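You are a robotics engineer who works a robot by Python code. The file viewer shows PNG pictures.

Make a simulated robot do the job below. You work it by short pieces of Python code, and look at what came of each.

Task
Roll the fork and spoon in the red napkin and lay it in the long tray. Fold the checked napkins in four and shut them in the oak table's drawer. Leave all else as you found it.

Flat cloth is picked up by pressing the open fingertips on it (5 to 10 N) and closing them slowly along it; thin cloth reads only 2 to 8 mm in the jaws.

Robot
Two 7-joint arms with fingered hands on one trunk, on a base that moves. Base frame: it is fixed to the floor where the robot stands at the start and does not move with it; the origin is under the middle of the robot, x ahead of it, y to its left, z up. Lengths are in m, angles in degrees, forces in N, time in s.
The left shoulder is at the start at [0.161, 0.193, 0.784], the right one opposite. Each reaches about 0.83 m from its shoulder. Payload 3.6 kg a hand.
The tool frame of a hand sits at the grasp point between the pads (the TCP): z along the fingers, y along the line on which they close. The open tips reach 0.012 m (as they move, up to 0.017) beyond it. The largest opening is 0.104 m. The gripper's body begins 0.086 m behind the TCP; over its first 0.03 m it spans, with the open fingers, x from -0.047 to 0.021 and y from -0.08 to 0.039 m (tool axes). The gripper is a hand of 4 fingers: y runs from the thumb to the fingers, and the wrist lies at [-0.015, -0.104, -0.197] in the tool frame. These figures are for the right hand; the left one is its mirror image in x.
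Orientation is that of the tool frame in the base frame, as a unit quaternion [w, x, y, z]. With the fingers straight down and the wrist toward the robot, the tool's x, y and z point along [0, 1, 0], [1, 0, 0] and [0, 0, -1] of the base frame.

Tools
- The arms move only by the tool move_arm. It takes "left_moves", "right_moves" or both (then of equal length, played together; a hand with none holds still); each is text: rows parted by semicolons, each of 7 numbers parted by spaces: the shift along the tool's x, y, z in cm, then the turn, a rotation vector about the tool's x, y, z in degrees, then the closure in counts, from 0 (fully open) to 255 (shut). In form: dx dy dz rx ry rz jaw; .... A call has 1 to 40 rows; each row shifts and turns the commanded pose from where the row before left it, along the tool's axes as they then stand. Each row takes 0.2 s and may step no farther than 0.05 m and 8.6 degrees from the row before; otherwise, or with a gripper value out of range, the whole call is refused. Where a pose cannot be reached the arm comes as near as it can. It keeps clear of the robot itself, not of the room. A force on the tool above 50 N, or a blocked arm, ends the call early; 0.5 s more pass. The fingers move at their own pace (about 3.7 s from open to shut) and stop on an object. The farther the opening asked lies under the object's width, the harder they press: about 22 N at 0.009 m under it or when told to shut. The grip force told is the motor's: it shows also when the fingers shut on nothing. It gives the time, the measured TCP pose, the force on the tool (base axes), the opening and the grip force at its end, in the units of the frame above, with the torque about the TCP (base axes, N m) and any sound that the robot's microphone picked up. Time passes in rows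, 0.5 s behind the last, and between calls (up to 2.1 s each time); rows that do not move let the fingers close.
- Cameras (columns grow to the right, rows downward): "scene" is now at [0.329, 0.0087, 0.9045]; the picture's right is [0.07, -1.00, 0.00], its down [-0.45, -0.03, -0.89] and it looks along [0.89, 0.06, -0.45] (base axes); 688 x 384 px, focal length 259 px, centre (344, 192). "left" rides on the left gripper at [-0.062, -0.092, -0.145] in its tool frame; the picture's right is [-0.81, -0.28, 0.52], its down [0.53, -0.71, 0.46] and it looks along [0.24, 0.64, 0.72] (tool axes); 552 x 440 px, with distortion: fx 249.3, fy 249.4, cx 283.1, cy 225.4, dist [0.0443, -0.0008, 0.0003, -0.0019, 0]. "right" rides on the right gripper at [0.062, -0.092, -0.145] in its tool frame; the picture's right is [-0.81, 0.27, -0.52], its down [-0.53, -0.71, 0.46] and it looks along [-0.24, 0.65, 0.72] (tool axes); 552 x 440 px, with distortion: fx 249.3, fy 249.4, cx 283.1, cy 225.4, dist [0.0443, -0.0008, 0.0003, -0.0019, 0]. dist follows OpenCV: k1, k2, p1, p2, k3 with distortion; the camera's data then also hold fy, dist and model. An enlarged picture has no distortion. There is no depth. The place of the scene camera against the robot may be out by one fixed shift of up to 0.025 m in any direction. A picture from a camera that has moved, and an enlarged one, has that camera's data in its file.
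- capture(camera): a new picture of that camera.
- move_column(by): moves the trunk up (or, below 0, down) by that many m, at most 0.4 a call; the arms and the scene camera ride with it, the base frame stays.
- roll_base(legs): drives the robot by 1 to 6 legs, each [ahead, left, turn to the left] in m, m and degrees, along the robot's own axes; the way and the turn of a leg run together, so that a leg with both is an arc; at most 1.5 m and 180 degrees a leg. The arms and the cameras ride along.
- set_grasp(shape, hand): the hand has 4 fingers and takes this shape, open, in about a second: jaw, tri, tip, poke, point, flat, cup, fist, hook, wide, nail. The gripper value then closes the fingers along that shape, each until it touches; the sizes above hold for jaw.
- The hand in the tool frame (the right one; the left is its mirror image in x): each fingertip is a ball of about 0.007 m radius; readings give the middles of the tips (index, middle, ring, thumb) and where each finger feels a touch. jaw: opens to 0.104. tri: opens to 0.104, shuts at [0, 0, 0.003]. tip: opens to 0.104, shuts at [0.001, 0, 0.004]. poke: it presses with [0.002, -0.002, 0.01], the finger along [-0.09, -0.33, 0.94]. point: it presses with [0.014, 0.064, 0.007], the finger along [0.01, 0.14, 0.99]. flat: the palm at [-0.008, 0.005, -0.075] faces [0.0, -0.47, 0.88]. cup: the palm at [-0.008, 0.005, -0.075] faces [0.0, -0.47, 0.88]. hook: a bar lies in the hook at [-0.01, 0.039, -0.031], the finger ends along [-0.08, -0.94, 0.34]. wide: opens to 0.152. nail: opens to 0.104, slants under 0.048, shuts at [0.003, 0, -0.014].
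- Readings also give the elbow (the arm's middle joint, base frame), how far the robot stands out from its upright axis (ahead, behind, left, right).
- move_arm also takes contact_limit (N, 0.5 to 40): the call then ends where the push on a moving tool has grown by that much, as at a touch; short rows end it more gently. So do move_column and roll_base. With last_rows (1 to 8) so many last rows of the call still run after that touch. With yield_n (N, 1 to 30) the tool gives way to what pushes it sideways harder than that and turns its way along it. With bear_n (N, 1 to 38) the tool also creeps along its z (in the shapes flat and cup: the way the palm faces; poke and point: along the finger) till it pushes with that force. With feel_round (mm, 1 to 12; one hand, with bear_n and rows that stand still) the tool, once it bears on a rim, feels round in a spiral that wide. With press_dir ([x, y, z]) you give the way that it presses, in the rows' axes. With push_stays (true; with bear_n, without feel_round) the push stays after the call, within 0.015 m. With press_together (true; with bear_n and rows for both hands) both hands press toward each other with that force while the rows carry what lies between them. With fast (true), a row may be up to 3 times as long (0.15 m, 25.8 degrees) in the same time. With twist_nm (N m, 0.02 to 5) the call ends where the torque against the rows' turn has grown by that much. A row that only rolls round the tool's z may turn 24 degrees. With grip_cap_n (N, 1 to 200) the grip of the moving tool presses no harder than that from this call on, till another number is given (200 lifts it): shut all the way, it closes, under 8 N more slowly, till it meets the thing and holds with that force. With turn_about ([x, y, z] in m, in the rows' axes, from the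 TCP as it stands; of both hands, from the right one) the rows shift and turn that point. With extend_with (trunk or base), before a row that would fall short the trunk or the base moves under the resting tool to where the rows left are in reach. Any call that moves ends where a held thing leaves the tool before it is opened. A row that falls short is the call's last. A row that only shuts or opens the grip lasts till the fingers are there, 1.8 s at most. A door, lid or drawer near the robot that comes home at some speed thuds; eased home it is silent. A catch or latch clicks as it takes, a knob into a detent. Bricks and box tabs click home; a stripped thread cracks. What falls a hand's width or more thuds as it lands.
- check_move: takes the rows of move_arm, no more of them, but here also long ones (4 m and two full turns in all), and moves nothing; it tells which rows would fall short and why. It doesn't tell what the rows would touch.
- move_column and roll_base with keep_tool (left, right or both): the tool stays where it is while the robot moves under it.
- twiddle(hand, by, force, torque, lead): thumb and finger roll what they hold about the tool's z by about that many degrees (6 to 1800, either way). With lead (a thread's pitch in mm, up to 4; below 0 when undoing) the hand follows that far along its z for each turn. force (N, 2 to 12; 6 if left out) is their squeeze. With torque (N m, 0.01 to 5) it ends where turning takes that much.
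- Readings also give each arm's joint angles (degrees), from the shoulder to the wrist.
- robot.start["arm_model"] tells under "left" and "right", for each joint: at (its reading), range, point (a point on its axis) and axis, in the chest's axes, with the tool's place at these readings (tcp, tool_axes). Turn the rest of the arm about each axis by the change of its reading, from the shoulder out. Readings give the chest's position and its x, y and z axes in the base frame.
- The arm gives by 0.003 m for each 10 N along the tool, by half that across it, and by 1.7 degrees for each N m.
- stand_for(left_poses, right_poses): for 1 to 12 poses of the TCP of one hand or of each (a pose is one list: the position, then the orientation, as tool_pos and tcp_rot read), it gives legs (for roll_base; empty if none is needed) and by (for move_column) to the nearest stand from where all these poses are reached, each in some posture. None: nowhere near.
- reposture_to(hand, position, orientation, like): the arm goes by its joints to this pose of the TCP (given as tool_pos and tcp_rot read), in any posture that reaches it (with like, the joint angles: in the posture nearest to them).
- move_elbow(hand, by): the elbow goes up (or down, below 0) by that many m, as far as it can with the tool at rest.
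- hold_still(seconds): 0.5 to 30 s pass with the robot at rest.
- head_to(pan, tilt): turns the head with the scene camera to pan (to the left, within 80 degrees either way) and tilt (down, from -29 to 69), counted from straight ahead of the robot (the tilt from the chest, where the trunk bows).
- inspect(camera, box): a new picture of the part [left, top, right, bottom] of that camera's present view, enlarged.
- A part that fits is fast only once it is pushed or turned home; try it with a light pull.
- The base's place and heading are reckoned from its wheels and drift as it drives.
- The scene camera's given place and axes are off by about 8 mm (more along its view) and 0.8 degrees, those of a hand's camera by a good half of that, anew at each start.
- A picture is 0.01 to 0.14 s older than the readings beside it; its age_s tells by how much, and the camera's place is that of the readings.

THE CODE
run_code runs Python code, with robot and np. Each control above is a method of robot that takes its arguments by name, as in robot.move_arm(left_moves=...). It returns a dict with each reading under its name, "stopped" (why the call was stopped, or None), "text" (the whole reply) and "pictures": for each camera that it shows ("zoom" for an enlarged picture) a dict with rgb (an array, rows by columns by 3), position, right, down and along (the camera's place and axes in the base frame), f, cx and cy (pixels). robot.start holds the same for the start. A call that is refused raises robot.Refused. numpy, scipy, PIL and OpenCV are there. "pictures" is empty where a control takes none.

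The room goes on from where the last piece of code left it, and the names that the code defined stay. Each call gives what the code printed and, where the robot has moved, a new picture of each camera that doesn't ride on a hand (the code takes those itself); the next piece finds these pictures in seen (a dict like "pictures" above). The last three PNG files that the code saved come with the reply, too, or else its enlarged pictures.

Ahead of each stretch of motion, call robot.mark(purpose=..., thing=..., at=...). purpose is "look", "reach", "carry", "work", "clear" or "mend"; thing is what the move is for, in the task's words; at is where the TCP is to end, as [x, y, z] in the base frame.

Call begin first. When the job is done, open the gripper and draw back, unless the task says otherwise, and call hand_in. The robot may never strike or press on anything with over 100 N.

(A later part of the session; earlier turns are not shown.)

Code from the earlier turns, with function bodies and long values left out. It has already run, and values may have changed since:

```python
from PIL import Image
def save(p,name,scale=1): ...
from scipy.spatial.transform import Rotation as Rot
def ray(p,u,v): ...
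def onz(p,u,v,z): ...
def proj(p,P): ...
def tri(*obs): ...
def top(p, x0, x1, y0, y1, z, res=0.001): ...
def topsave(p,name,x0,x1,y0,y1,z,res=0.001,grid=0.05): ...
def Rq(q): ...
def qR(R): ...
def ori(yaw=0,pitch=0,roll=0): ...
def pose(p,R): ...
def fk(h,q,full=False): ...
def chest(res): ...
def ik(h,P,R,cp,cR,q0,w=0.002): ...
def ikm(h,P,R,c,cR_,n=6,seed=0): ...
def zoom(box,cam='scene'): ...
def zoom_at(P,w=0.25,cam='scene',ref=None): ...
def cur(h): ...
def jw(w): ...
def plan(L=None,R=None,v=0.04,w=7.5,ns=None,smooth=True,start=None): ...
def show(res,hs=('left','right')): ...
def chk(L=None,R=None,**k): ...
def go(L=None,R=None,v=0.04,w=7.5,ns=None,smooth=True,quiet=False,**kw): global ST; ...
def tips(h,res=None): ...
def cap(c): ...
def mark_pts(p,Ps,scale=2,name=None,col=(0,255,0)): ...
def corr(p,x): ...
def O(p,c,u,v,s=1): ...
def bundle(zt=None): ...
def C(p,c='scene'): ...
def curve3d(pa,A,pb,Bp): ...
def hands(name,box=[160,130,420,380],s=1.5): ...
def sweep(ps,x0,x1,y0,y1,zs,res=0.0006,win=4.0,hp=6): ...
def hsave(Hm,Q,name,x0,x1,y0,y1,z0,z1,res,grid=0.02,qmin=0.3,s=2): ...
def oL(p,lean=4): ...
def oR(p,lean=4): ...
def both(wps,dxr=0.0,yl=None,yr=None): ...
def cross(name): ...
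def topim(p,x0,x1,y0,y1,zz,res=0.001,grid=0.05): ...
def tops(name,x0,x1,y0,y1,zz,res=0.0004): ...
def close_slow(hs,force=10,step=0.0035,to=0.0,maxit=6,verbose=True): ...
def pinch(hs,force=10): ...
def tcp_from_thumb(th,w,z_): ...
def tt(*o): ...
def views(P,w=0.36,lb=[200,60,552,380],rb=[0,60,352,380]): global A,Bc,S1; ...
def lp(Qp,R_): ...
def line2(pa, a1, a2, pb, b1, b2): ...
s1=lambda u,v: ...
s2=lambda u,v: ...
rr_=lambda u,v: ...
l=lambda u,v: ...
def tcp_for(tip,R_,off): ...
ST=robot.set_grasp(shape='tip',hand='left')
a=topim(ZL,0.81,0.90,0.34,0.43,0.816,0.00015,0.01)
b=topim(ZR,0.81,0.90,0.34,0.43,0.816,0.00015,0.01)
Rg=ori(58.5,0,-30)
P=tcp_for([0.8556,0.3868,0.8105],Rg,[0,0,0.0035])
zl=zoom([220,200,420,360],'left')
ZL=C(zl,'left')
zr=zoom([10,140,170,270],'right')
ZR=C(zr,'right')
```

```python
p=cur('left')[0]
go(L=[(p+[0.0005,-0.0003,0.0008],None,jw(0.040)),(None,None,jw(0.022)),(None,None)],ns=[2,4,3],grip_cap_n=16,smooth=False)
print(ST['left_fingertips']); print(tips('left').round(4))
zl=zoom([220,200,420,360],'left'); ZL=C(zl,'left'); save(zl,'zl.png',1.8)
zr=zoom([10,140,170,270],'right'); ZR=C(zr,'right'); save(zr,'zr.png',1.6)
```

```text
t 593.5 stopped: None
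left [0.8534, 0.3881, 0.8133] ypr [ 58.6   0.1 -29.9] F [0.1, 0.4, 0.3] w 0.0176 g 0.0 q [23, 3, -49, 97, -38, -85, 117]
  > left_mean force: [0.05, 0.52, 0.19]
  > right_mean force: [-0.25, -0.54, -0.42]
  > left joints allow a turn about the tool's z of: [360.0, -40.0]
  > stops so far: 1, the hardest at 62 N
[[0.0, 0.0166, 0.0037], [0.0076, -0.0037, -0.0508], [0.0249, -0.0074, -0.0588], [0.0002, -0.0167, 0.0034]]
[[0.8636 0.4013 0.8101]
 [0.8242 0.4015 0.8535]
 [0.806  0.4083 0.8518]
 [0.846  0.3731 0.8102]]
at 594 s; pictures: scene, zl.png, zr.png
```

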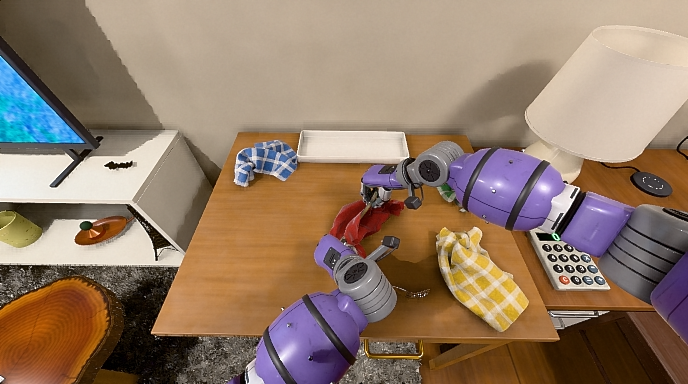

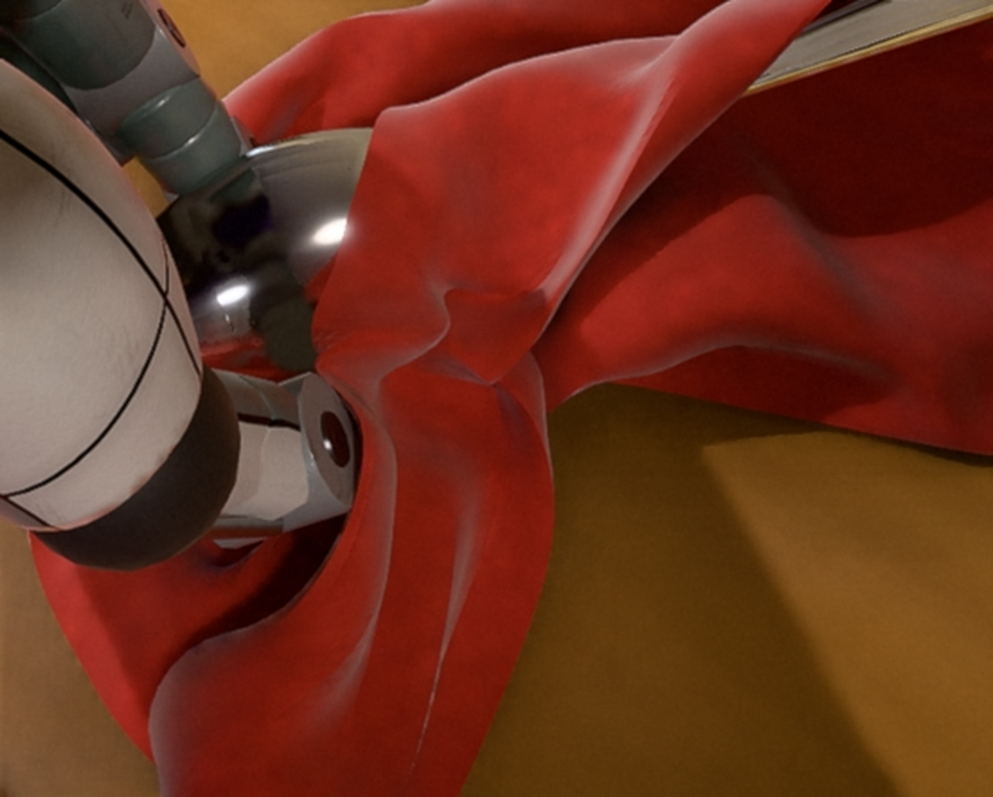

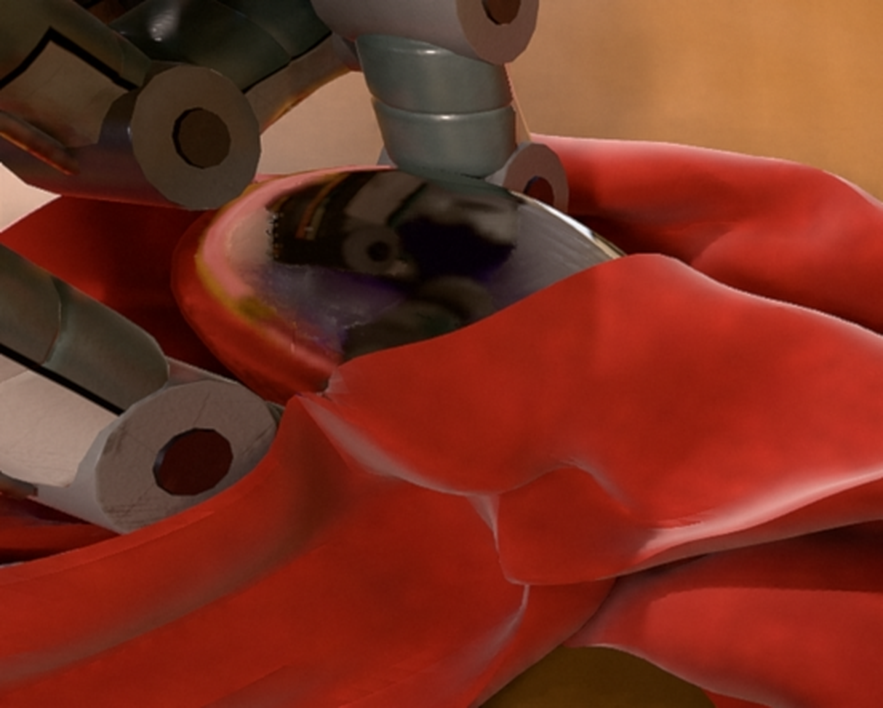

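```python
A=cap('left'); Bc=cap('right'); save(A,'l.png',1.9); save(Bc,'r.png',1.9)
zs=zoom([310,180,420,290],'scene'); ZS=C(zs); save(zs,'zs.png',1.8)
print(ST['text'])
```

```text
clock: 593.5
left_tool_pos: [0.8534, 0.3881, 0.8133]
left_tcp_rot: [0.249, 0.262, 0.93, -0.069]
left_force: [0.1, 0.4, 0.3]
left_mean force: [0.05, 0.52, 0.19]
left_moment: [-0.02, 0.06, -0.01]
left_gripper_width: 0.0176
left_finger_force: 0.0
left_shape: tip
left_fingertips: [[0.0, 0.0166, 0.0037], [0.0076, -0.0037, -0.0508], [0.0249, -0.0074, -0.0588], [0.0002, -0.0167, 0.0034]]
left_joint angles: [22.7, 3.1, -49.2, 96.7, -37.5, -85.2, 117.1]
left_elbow: [0.514, 0.575, 0.963]
right_tool_pos: [0.9608, 0.3182, 0.8531]
right_tcp_rot: [0.005, 0.317, 0.948, 0.018]
right_force: [-0.1, -0.4, -0.4]
right_mean force: [-0.25, -0.54, -0.42]
right_moment: [0.09, -0.01, 0.0]
right_gripper_width: 0.0
right_finger_force: 15.6
right_shape: jaw
right_fingertips: [[0.0058, 0.008, 0.003], [-0.0106, 0.0026, 0.0041], [-0.0268, -0.0002, -0.0002], [0.0004, -0.0084, 0.0032]]
right_joint angles: [70.8, 34.4, -75.9, 79.5, 71.1, -39.7, -13.1]
right_elbow: [0.689, 0.042, 1.118]
left joints allow a turn about the tool's z of: [360.0, -40.0]
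trunk travel left (down, up): [-0.495, 0.042]
robot x, y, heading: [0.4239, 0.3864, 0.2]
stands out: [0.59, 0.26, 0.26, 0.42]
chest position: [0.4418, 0.3874, 1.2771]
chest axes: [[0.9598, 0.0022, -0.2805], [-0.0023, 1.0, 0.0], [0.2805, 0.0006, 0.9598]]
head pan, tilt: [0.0, 50.0]
stops so far: 1, the hardest at 62 N
at 594 s; pictures: l.png, r.png, zs.png
```

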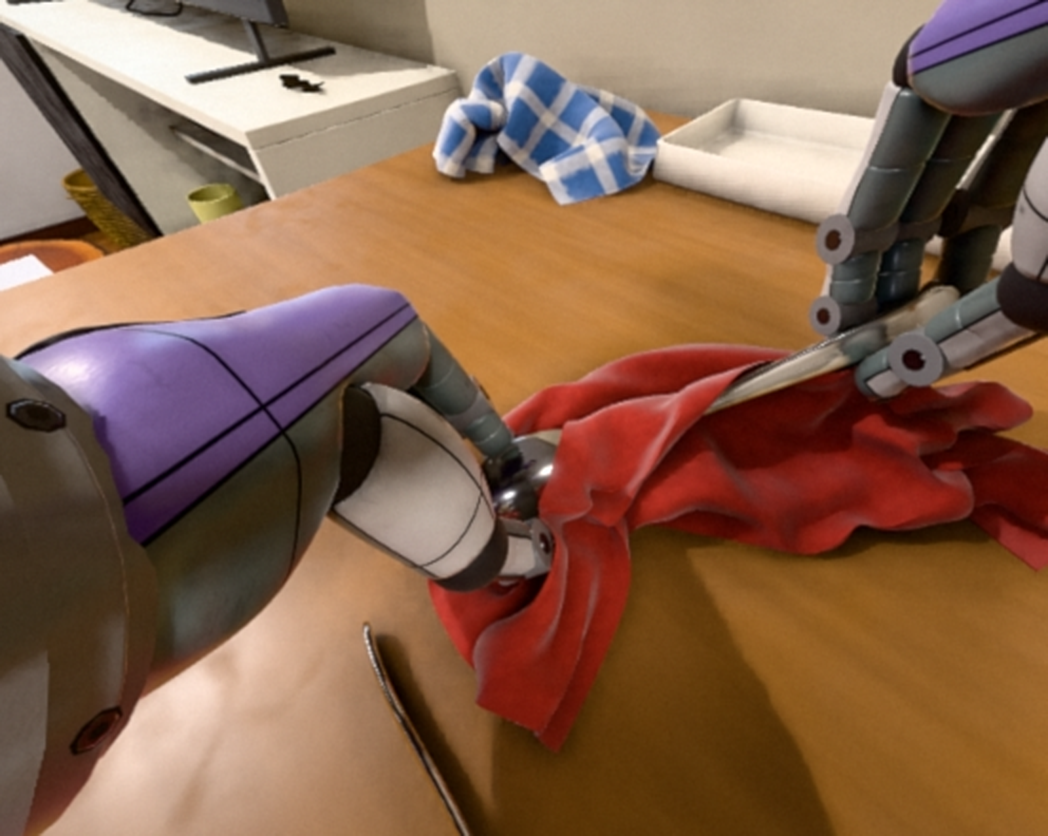

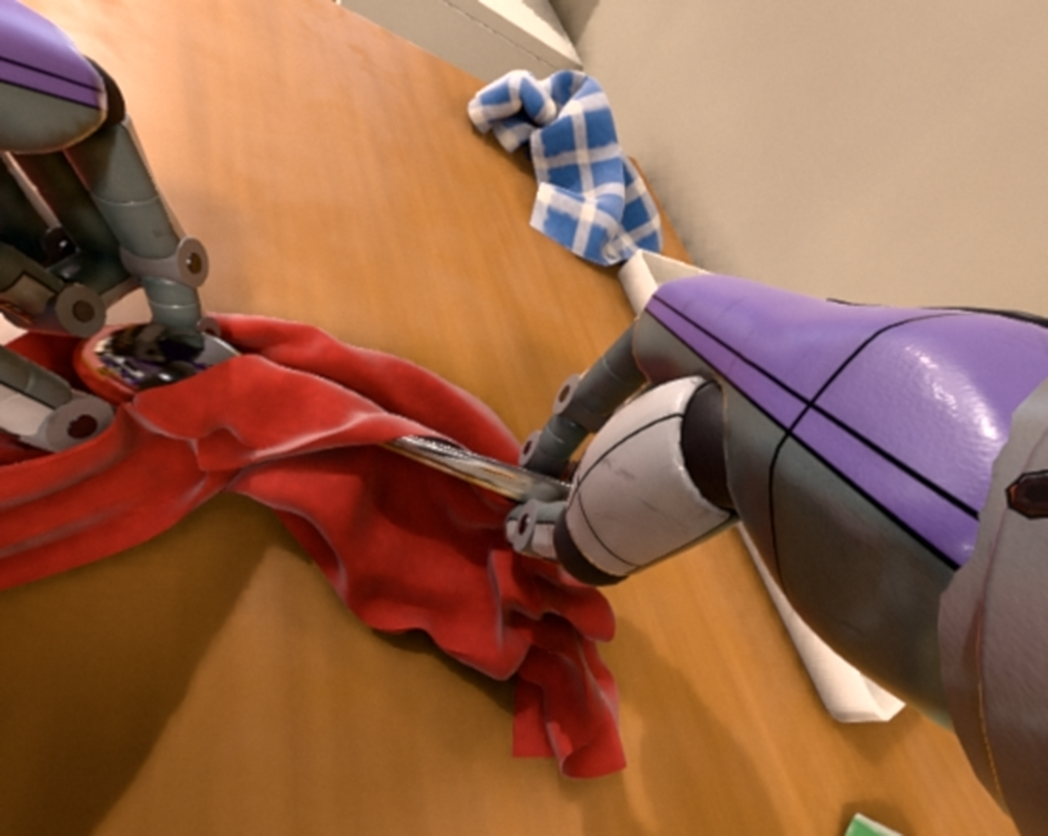

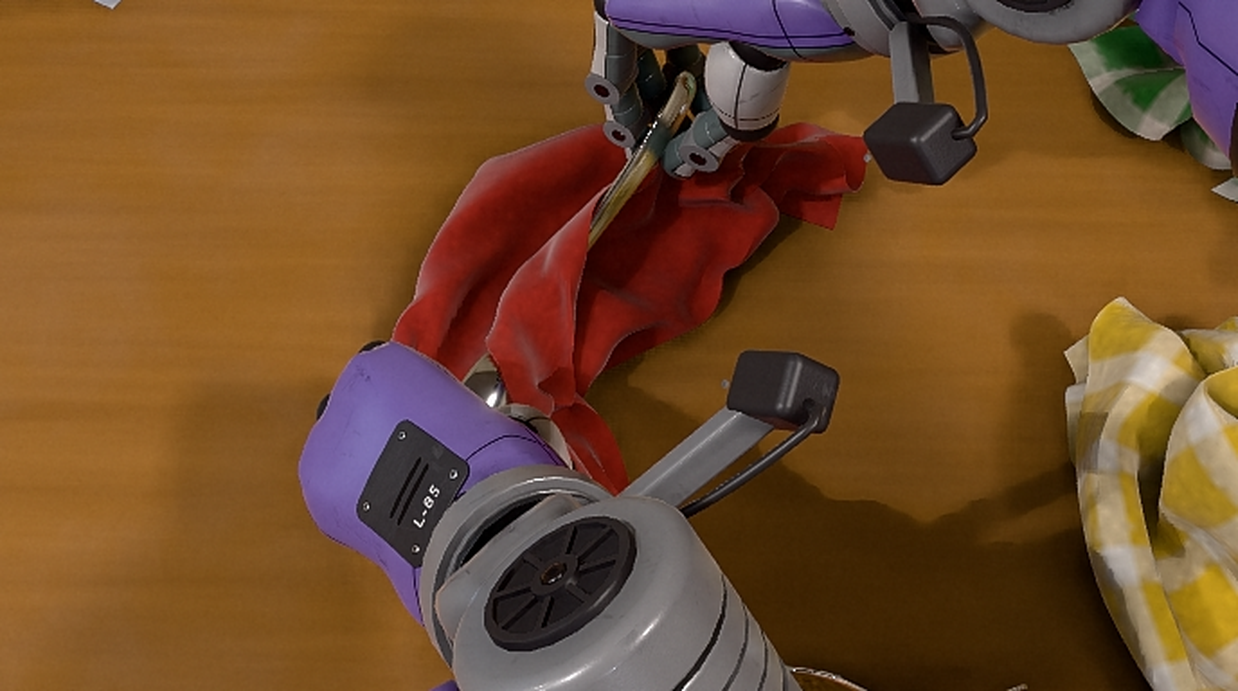

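```python
pL,RL=cur('left'); pR,RR_=cur('right')
def pair(c,dyaw,dzl,dzr):
    Rz=Rot.from_euler('z',dyaw,degrees=True)
    a=np.array([c[0],c[1],pL[2]+dzl]); b=a+Rz.apply(pR-pL); b[2]=pR[2]+dzr
    return (a,Rz*RL,None),(b,Rz*RR_,None)
steps=[((0.853,0.388),0,0.02,0.005),((0.848,0.402),-5,0.04,0.012),((0.845,0.45),-20,0.045,0.015),((0.85,0.52),-36,0.045,0.015),((0.855,0.60),-46,0.045,0.015),((0.855,0.68),-50,0.04,0.012)]
WL=[];WR=[]
for s_ in steps:
    a,b=pair(*s_); WL.append(a); WR.append(b)
print([np.round(w[0],3).tolist() for w in WR])
r=chk(L=WL,R=WR,ns=[3,4,6,6,6,6])
```

```text
[[0.96, 0.318, 0.858], [0.949, 0.323, 0.865], [0.922, 0.348, 0.868], [0.896, 0.4, 0.868], [0.879, 0.474, 0.868], [0.87, 0.553, 0.865]]
31 rows; every row is in reach
left fingertips at the last pose, as now bent (base frame): [[0.871, 0.679, 0.849], [0.847, 0.71, 0.891], [0.841, 0.728, 0.889], [0.841, 0.676, 0.85]]
right fingertips at the last pose, as now bent (base frame): [[0.879, 0.559, 0.863], [0.875, 0.542, 0.862], [0.873, 0.526, 0.865], [0.866, 0.553, 0.863]]
at 594 s; pictures: scene
```

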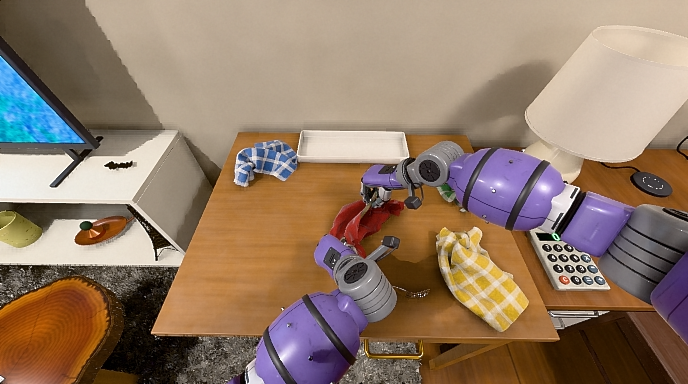

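```python
robot.mark(purpose='mend',thing='spoon',at=list(WL[-1][0]))
go(L=WL[:3],R=WR[:3],ns=[3,4,7])
A=cap('left'); Bc=cap('right'); save(A,'l.png',1.6); save(Bc,'r.png',1.6)
zs=zoom([290,170,420,290],'scene'); ZS=C(zs); save(zs,'zs.png',1.6)
```

```text
t 595.7 stopped: stopped in row 5 (left hand): the held thing left the tool; the commanded pose is now the measured one
left [0.8521, 0.3911, 0.8428] ypr [ 56.9  -0.1 -29.9] F [0.1, 0.6, 0.1] w 0.0185 g 0.1 q [23, 4, -48, 103, -36, -88, 112]
right [0.9575, 0.3198, 0.8615] ypr [51.2  2.2  0. ] F [-0.2, -0.6, -0.5] w 0.0 g 12.5 q [71, 35, -76, 83, 67, -40, -7]
  > left joints allow a turn about the tool's z of: [360.0, -40.0]
  > right joints allow a turn about the tool's z of: [70.0, -70.0]
  > stops so far: 1, the hardest at 62 N
  > stopped in row 5 (left hand): the held thing left the tool; the commanded pose is now the measured one
at 596 s; pictures: scene, l.png, r.png, zs.png
```

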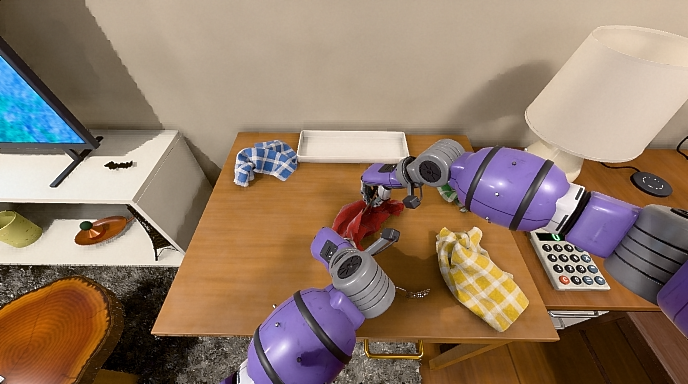

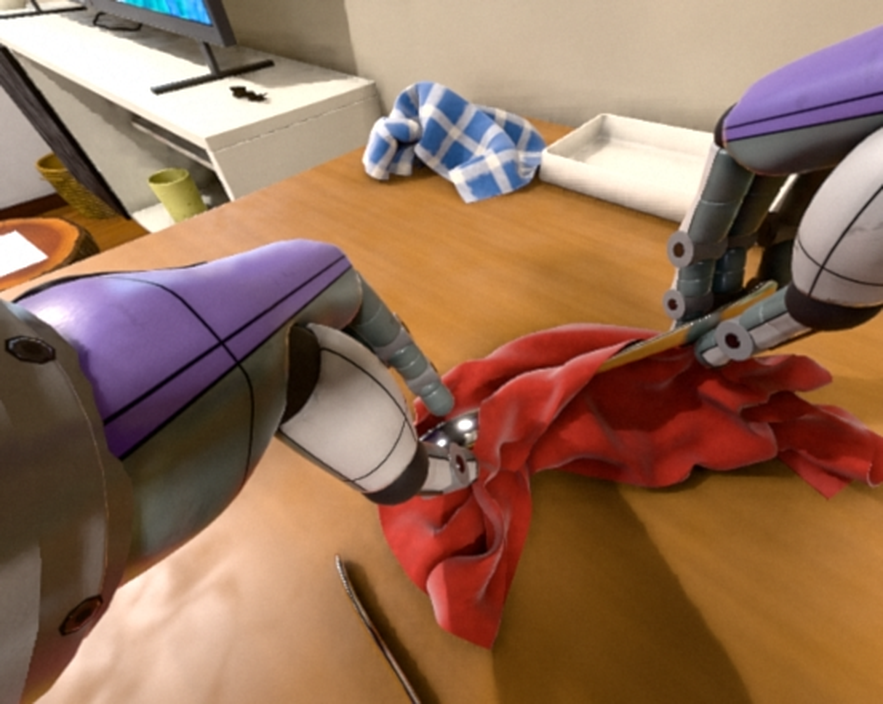

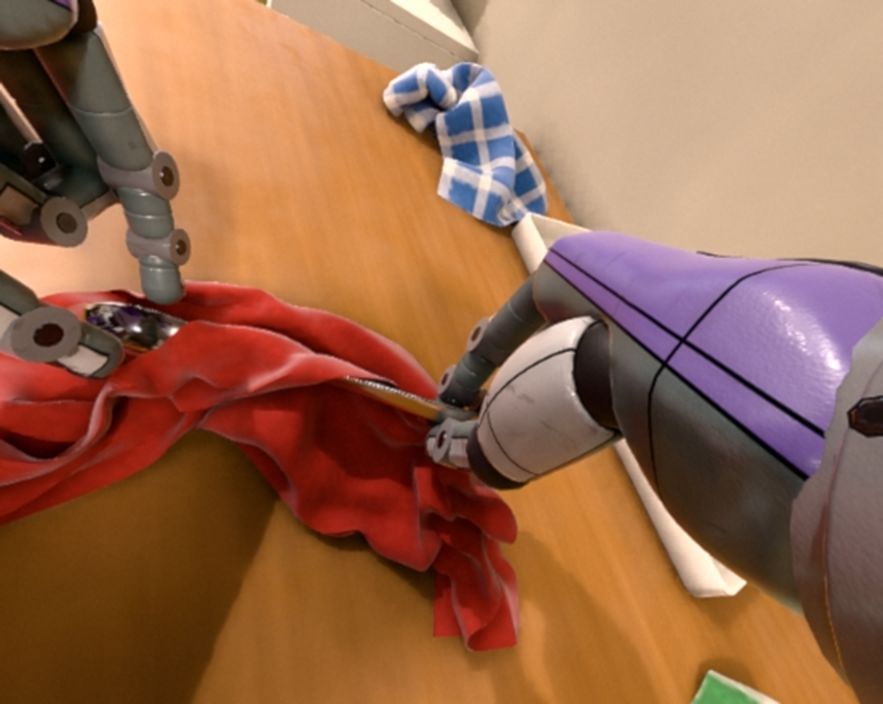

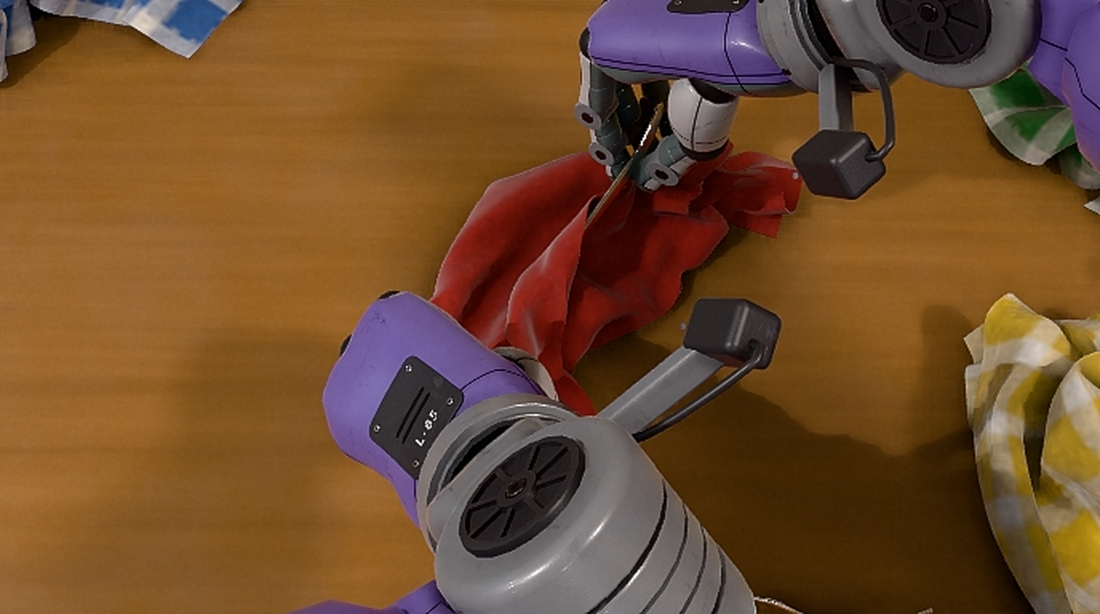

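```python
zl=zoom([230,220,370,340],'left'); ZL=C(zl,'left'); save(zl,'zl.png',1.8)
zr=zoom([20,150,160,265],'right'); ZR=C(zr,'right'); save(zr,'zr.png',1.8)
print(tips('left').round(4),ST['left_fingertips'],ST['right_fingertips']); print(ZL['position'],ZR['position'])
```

```text
[[0.8627 0.404  0.8396]
 [0.8249 0.4046 0.8794]
 [0.8068 0.4121 0.8791]
 [0.8436 0.376  0.8405]] [[0.0, 0.0166, 0.0037], [0.0079, -0.0036, -0.0467], [0.0248, -0.0072, -0.0561], [0.0002, -0.0173, 0.0026]] [[0.0058, 0.0067, 0.0041], [-0.011, 0.0028, 0.0038], [-0.0282, 0.0003, 0.0005], [0.0008, -0.0049, 0.0015]]
[0.7856 0.3186 0.997 ] [0.8544 0.2816 0.998 ]
at 596 s; pictures: zl.png, zr.png
```

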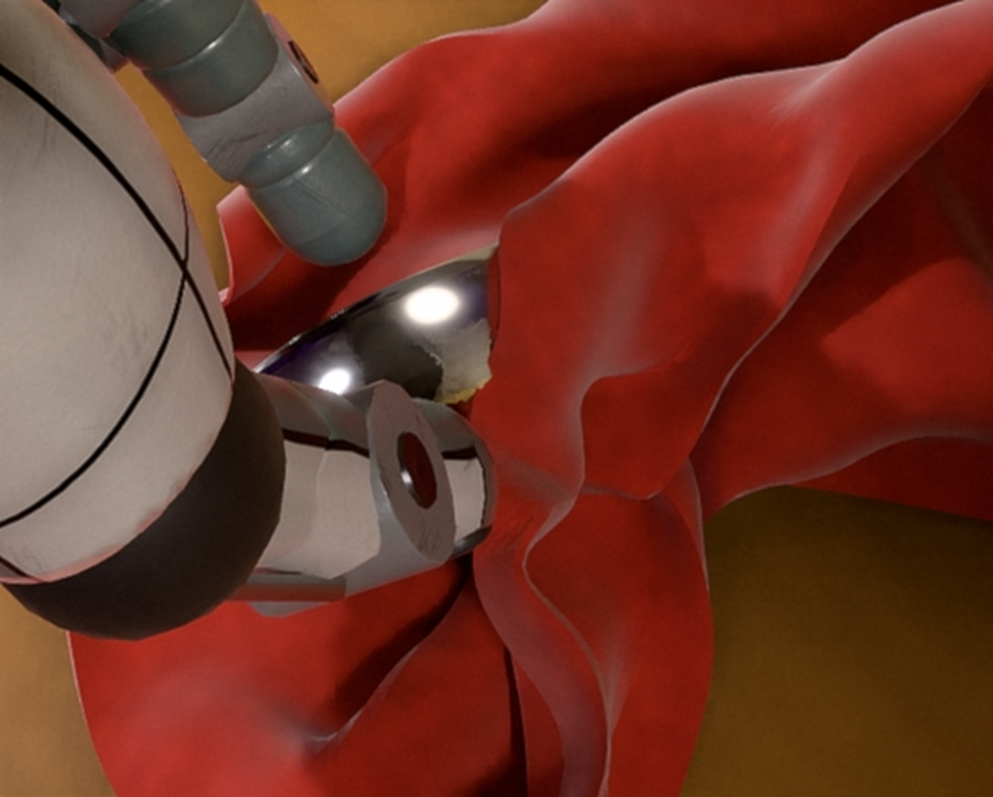

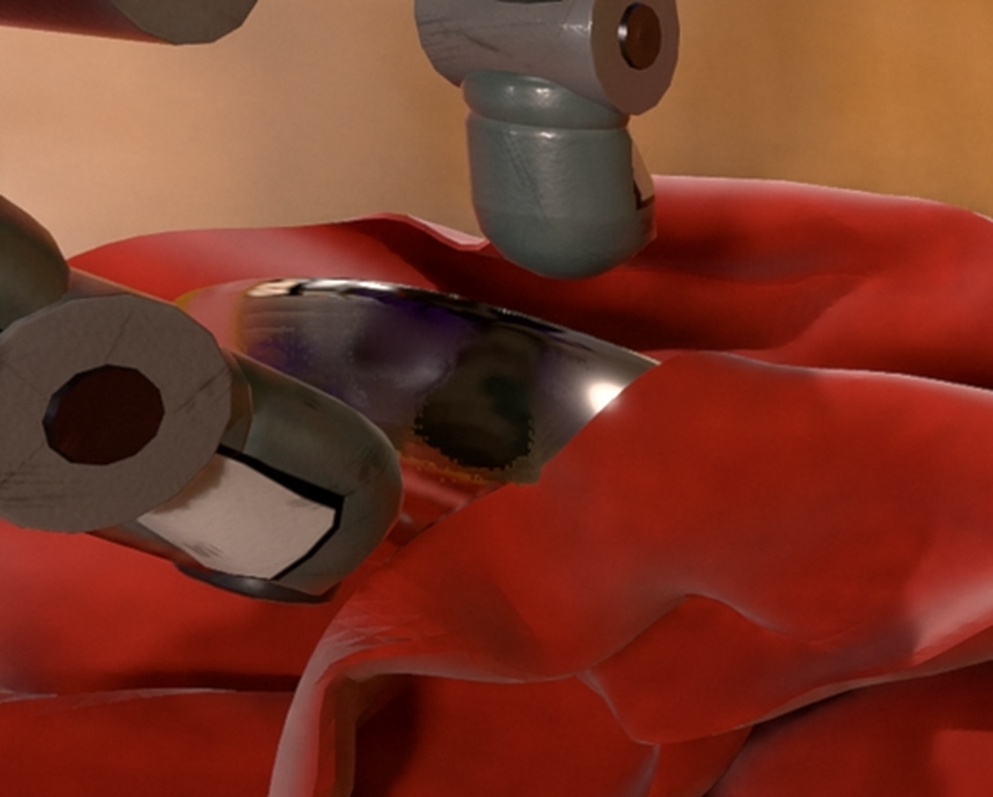

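```python
s=1.8
print('rim@flap',tt((ZL,498/s,245/s),(ZR,660/s,363/s)))
for a in curve3d(ZL,[(260/s,370/s),(330/s,320/s),(420/s,273/s),(490/s,247/s)],ZR,np.array([(175,305),(230,283),(320,277),(420,288),(540,320),(660,363)])/s): print(a)
for z in (0.81,0.815,0.82): print(z,'tip',onz(ZR,170/s,312/s,z).round(4))
print('flap edge',curve3d(ZL,[(497/s,330/s),(485/s,385/s),(470/s,410/s)],ZR,np.array([(660,363),(600,415),(545,465),(500,487),(400,548),(340,610)])/s))
print('flap fold',tt((ZL,655/s,497/s),(ZR,640/s,742/s)),tt((ZL,592/s,380/s),(ZR,693/s,595/s)))
```

```text
rim@flap ([0.8691, 0.3837, 0.8438], [0.0009, 0.0009])
(array([0.8415, 0.3937, 0.841 ]), [0.0, 0.0])
(array([0.8467, 0.3874, 0.8509]), [0.0, 0.0])
(array([0.8512, 0.3788, 0.8623]), [0.0, 0.0])
(array([0.8516, 0.3706, 0.8738]), [0.0, 0.0])
0.81 tip [0.8338 0.4121 0.81  ]
0.815 tip [0.8343 0.4086 0.815 ]
0.82 tip [0.8349 0.4052 0.82  ]
flap edge [(array([0.8618, 0.3778, 0.8399]), [0.0, 0.0]), (array([0.857 , 0.3755, 0.8371]), [0.0, 0.0]), (array([0.8552, 0.3762, 0.8333]), [0.0, 0.0])]
flap fold ([0.8672, 0.3592, 0.8174], [0.0008, 0.0008]) ([0.8721, 0.3718, 0.8227], [0.0005, 0.0005])
at 596 s; pictures: none, as the robot has not moved
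```

```python
Rg=ori(56,2,-28)
P=tcp_for([0.8495,0.3925,0.8235],Rg,[0,0,0.0035]); print(P)
robot.mark(purpose='mend',thing='spoon',at=list(P))
p=cur('left')[0]
go(L=[([P[0]-0.002,P[1]+0.001,p[2]-0.002],Rg,jw(0.026)),(P,Rg,None)],ns=[2,4],contact_limit=3)
print(tips('left').round(4))
zr=zoom([20,150,160,265],'right'); ZR=C(zr,'right'); save(zr,'zr0.png',1.4)
go(L=[(None,None,255),(None,None)],ns=[5,4],grip_cap_n=18,smooth=False)
print(ST['left_fingertips']); print(tips('left').round(4))
zl=zoom([230,220,370,340],'left'); ZL=C(zl,'left'); save(zl,'zl.png',1.6)
zr=zoom([20,150,160,265],'right'); ZR=C(zr,'right'); save(zr,'zr.png',1.6)
```

```text
[0.8481 0.3933 0.8266]
t 597.6 stopped: None
left [0.8483, 0.3931, 0.8271] ypr [ 56.    1.9 -28. ] F [0.3, 0.6, 0.3] w 0.0242 g 0.1 q [22, 4, -49, 100, -38, -87, 112]
  > left joints allow a turn about the tool's z of: [360.0, -40.0]
  > stops so far: 1, the hardest at 62 N
[[0.8602 0.4078 0.8235]
 [0.8216 0.4052 0.8645]
 [0.8036 0.4131 0.8647]
 [0.8377 0.3753 0.8237]]
t 600.8 stopped: None
left [0.8483, 0.3931, 0.8268] ypr [ 56.    2.  -27.8] F [0.3, 0.6, 0.3] w 0.0071 g 18.2 q [22, 4, -49, 100, -38, -87, 112]
  > left_mean force: [0.26, 0.63, 0.39]
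  > left_touch: [[-0.0011, 0.0034, 0.0016], -, -, [0.0023, 0.0015, 0.0026]]
  > right_mean force: [-0.4, -0.67, -0.49]
  > left joints allow a turn about the tool's z of: [360.0, -40.0]
  > stops so far: 1, the hardest at 62 N
[[-0.0009, 0.0069, 0.0017], [0.0075, -0.0032, -0.059], [0.025, -0.0046, -0.0658], [0.0017, -0.0042, 0.0004]]
[[0.8535 0.398  0.826 ]
 [0.8172 0.4081 0.8753]
 [0.801  0.4175 0.8731]
 [0.8449 0.3904 0.8255]]
at 601 s; pictures: scene, zr0.png, zl.png, zr.png
```

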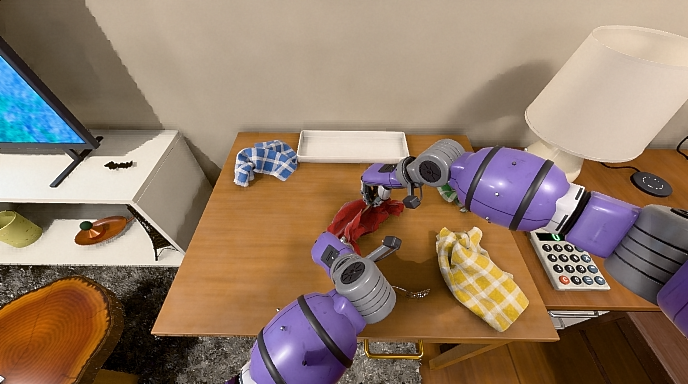

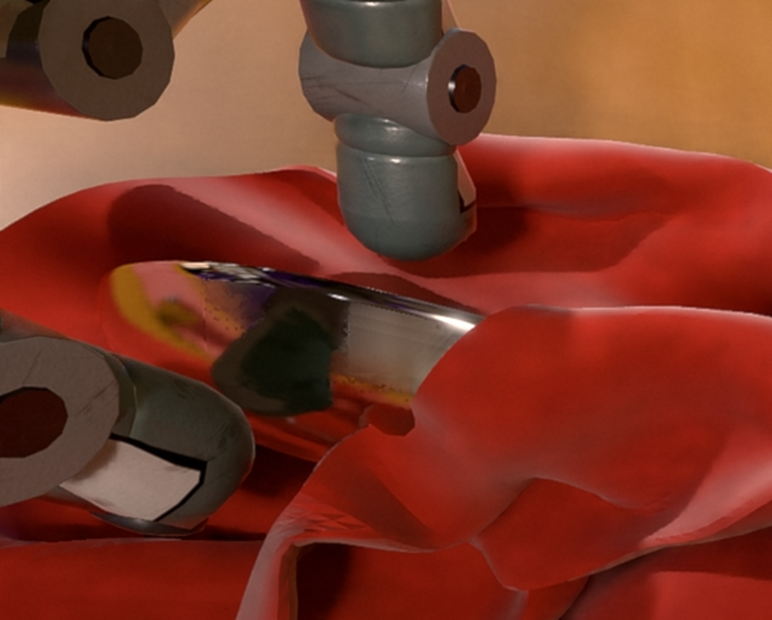

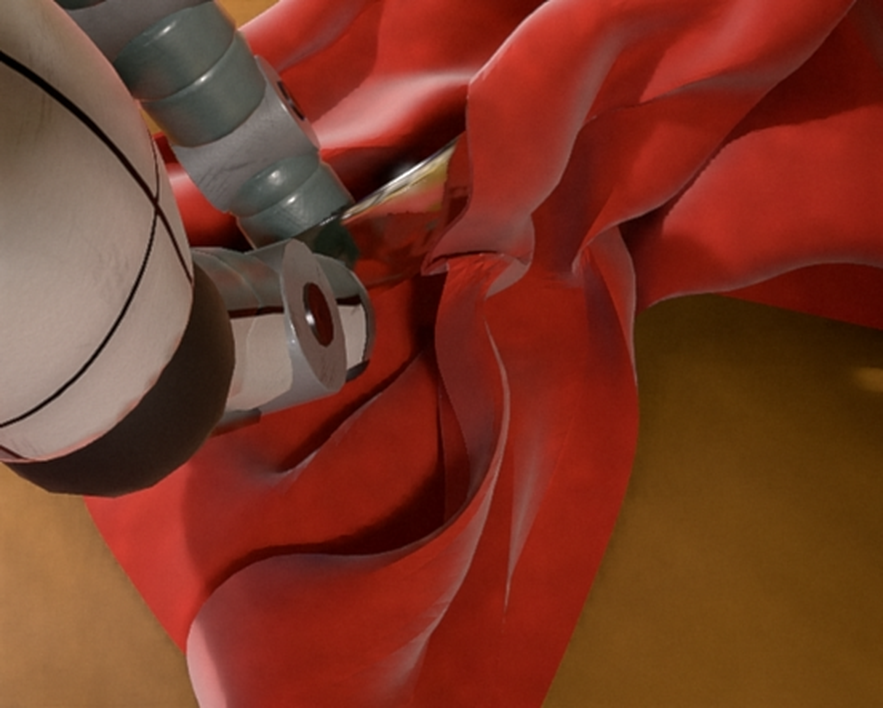

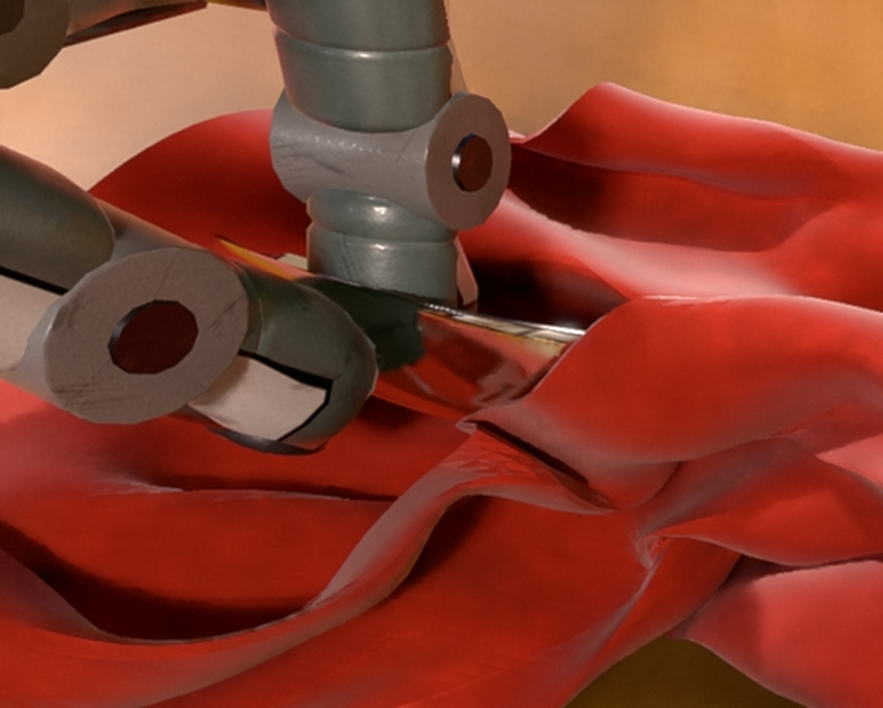

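```python
robot.mark(purpose='mend',thing='red napkin',at=[0.995,0.28,0.85])
go(R=[([0.965,0.3145,0.835],None,None),([0.970,0.311,0.8175],None,None)],L=[(None,ori(56,2,-25),None),(None,ori(56,2,-22),None)],ns=[4,4],contact_limit=4)
go(R=[(None,None,jw(0.026)),([0.975,0.307,0.83],None,jw(0.03)),([1.0,0.275,0.856],ori(50,-0.5,0),jw(0.048))],ns=[4,2,5],smooth=False)
print(ST['left_gripper_width'],ST['left_finger_force'],ST['left_fingertips'])
A=cap('left'); Bc=cap('right'); save(A,'l.png',1.6); save(Bc,'r.png',1.6)
zs=zoom([330,180,430,250],'scene'); ZS=C(zs); save(zs,'zs.png',1.8)
```

```text
t 603.3 stopped: None
left [0.8482, 0.3934, 0.8266] ypr [ 55.9   1.9 -22. ] F [1.0, -0.3, 0.5] w 0.0064 g 17.8 q [24, 2, -48, 99, -36, -92, 107]
right [0.9691, 0.3113, 0.8178] ypr [51.2  2.2  0. ] F [-1.1, -0.1, 0.2] w 0.0 g 14.7 q [68, 32, -75, 72, 73, -36, -18]
  > left_touch: [[-0.0012, 0.0035, 0.0021], -, -, [-0.0007, 0.0019, 0.0025]]
  > right_touch: [-, -, -, [0.002, -0.0027, -0.0128]]
  > left joints allow a turn about the tool's z of: [360.0, -30.0]
  > right joints allow a turn about the tool's z of: [50.0, -50.0]
  > stops so far: 1, the hardest at 62 N
t 607.0 stopped: None
right [1.0, 0.2747, 0.856] ypr [50.2 -0.5  0.2] F [-0.4, -0.7, -0.3] w 0.0483 g 0.2 q [73, 32, -73, 68, 79, -44, -24]
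  > left_touch: [[-0.0017, 0.004, 0.0022], -, -, [-0.0021, 0.0006, 0.0021]]
  > right joints allow a turn about the tool's z of: [140.0, -40.0]
  > stops so far: 1, the hardest at 62 N
0.0067 17.9 [[-0.0034, 0.0074, 0.0033], [0.0085, -0.0019, -0.059], [0.025, -0.0046, -0.0658], [-0.0008, -0.0048, 0.0008]]
at 607 s; pictures: scene, l.png, r.png, zs.png
```

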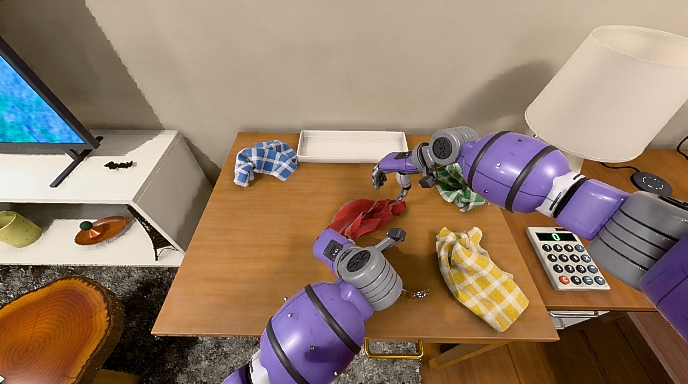

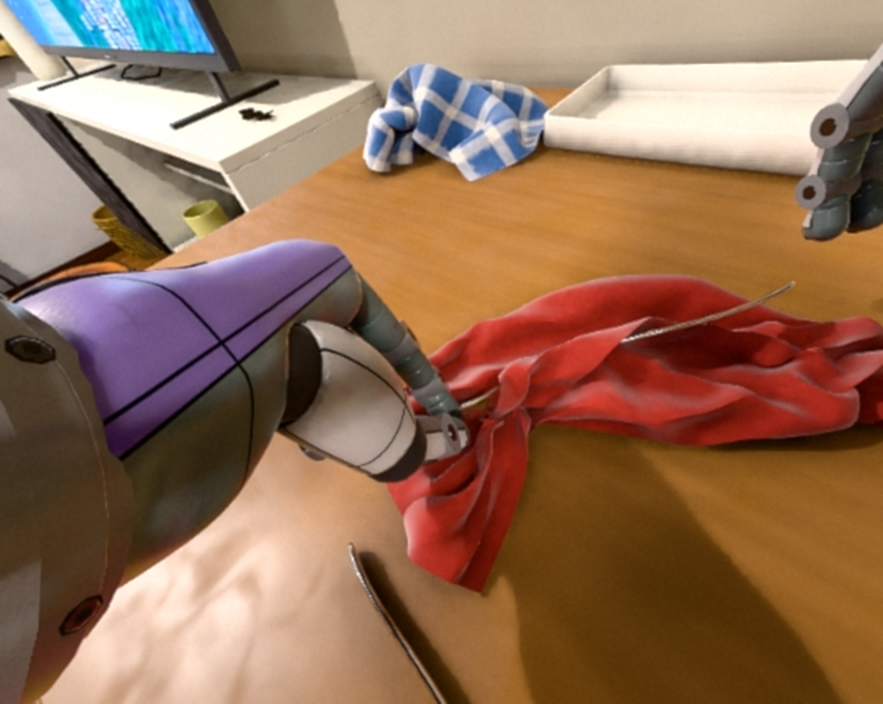

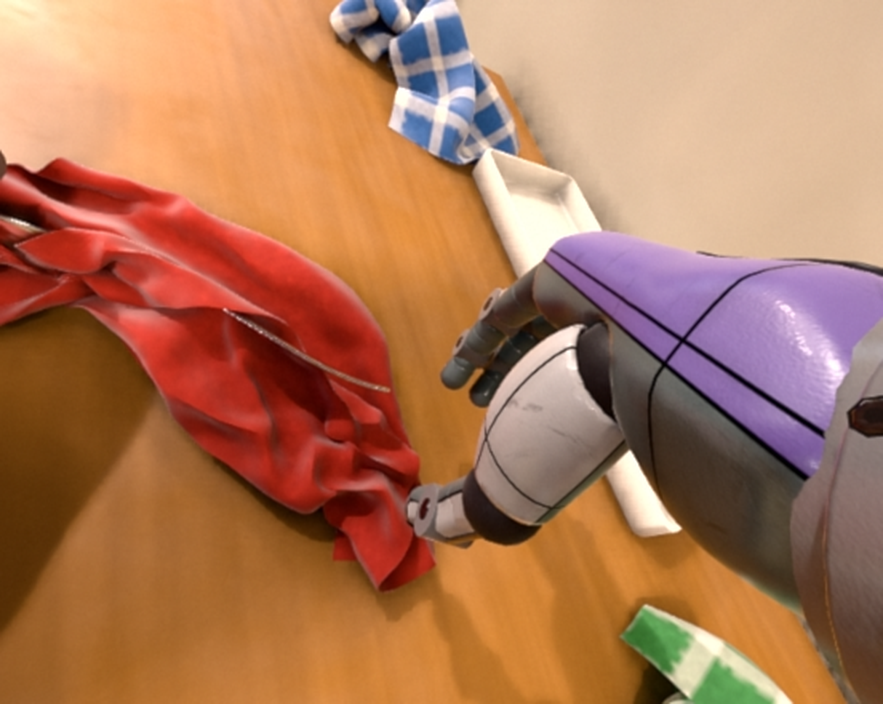

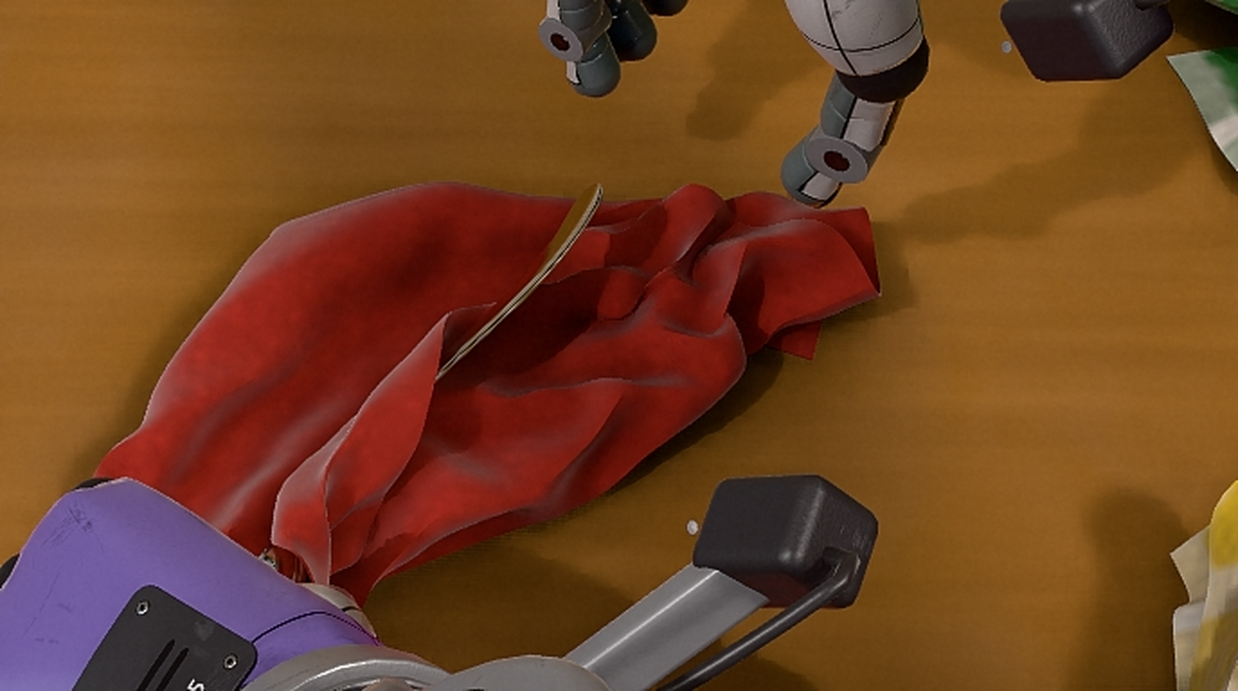

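```python
RB=C(Bc,'right'); LA=C(A,'left')
print('handle end',tt((ZS,599/1.8,186/1.8),(RB,389/1.6,389/1.6),(LA,794/1.6,283/1.6)))
topsave(ZS,'t.png',0.90,1.04,0.22,0.38,0.808,0.0002,0.01)
```

```text
handle end ([0.9854, 0.3029, 0.8408], [0.0007, 0.0007, 0.0013])
at 607 s; pictures: t.png
```

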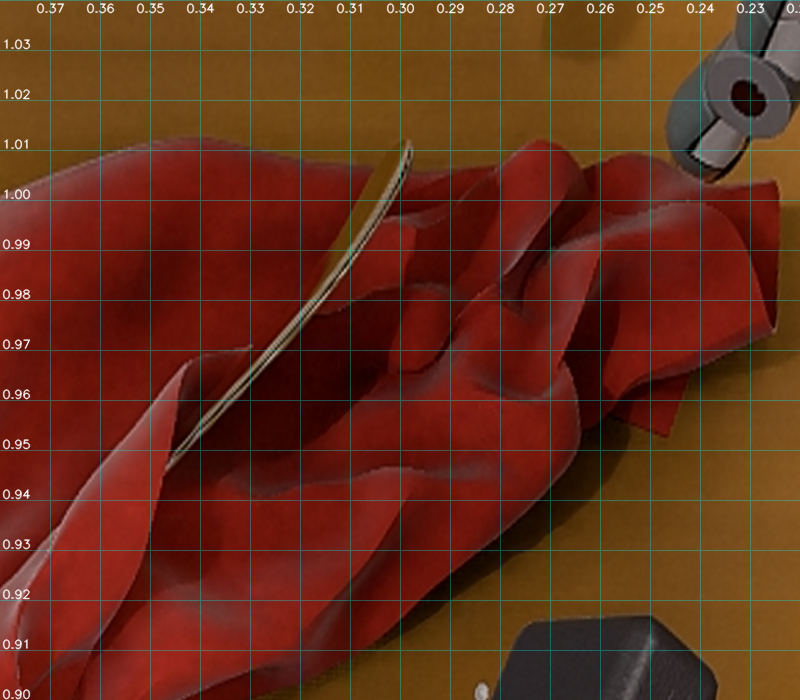

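```python
robot.mark(purpose='mend',thing='red napkin',at=[0.976,0.268,0.814])
go(R=[([0.979,0.266,0.845],ori(14,-0.5,0),jw(0.062)),([0.976,0.268,0.8165],ori(10,-0.5,0),None)],ns=[6,4])
pinch(['right'],6)
print(ST['left_gripper_width'],ST['left_finger_force'],ST['left_force'])
A=cap('left'); Bc=cap('right'); save(A,'l.png',1.6); save(Bc,'r.png',1.6)
```

```text
t 609.5 stopped: None
right [0.9762, 0.2686, 0.8162] ypr [ 9.9 -0.3  0. ] F [-0.5, -0.6, -0.1] w 0.0594 g 0.0 q [62, 33, -70, 82, 28, -51, 49]
  > left_touch: [[-0.0038, 0.0036, 0.0011], -, -, [-0.0043, 0.0026, 0.0008]]
  > right joints allow a turn about the tool's z of: [40.0, -30.0]
  > stops so far: 1, the hardest at 62 N
t 619.2 stopped: None
right [0.9779, 0.2669, 0.8111] ypr [10. -0.  0.] F [0.4, -2.4, 6.3] w 0.005 g 21.9 q [62, 32, -70, 81, 27, -50, 48]
  > left_mean force: [-0.08, 0.45, 0.56]
  > left_touch: [[-0.0021, 0.0035, 0.0011], -, -, [-0.0035, 0.0022, 0.0016]]
  > right_mean force: [-0.27, -0.52, 6.05]
  > right_touch: [[0.0079, 0.01, 0.0111], -, -, -]
  > right joints allow a turn about the tool's z of: [30.0, -30.0]
  > stops so far: 1, the hardest at 62 N
[[0.0076, 0.0087, 0.0031], [-0.0093, 0.0059, 0.0006], [-0.0288, 0.0039, -0.0012], [0.0008, -0.0029, 0.0004]]
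0.0052 18.1 [-0.1, 0.4, 0.5]
at 619 s; pictures: scene, l.png, r.png
```

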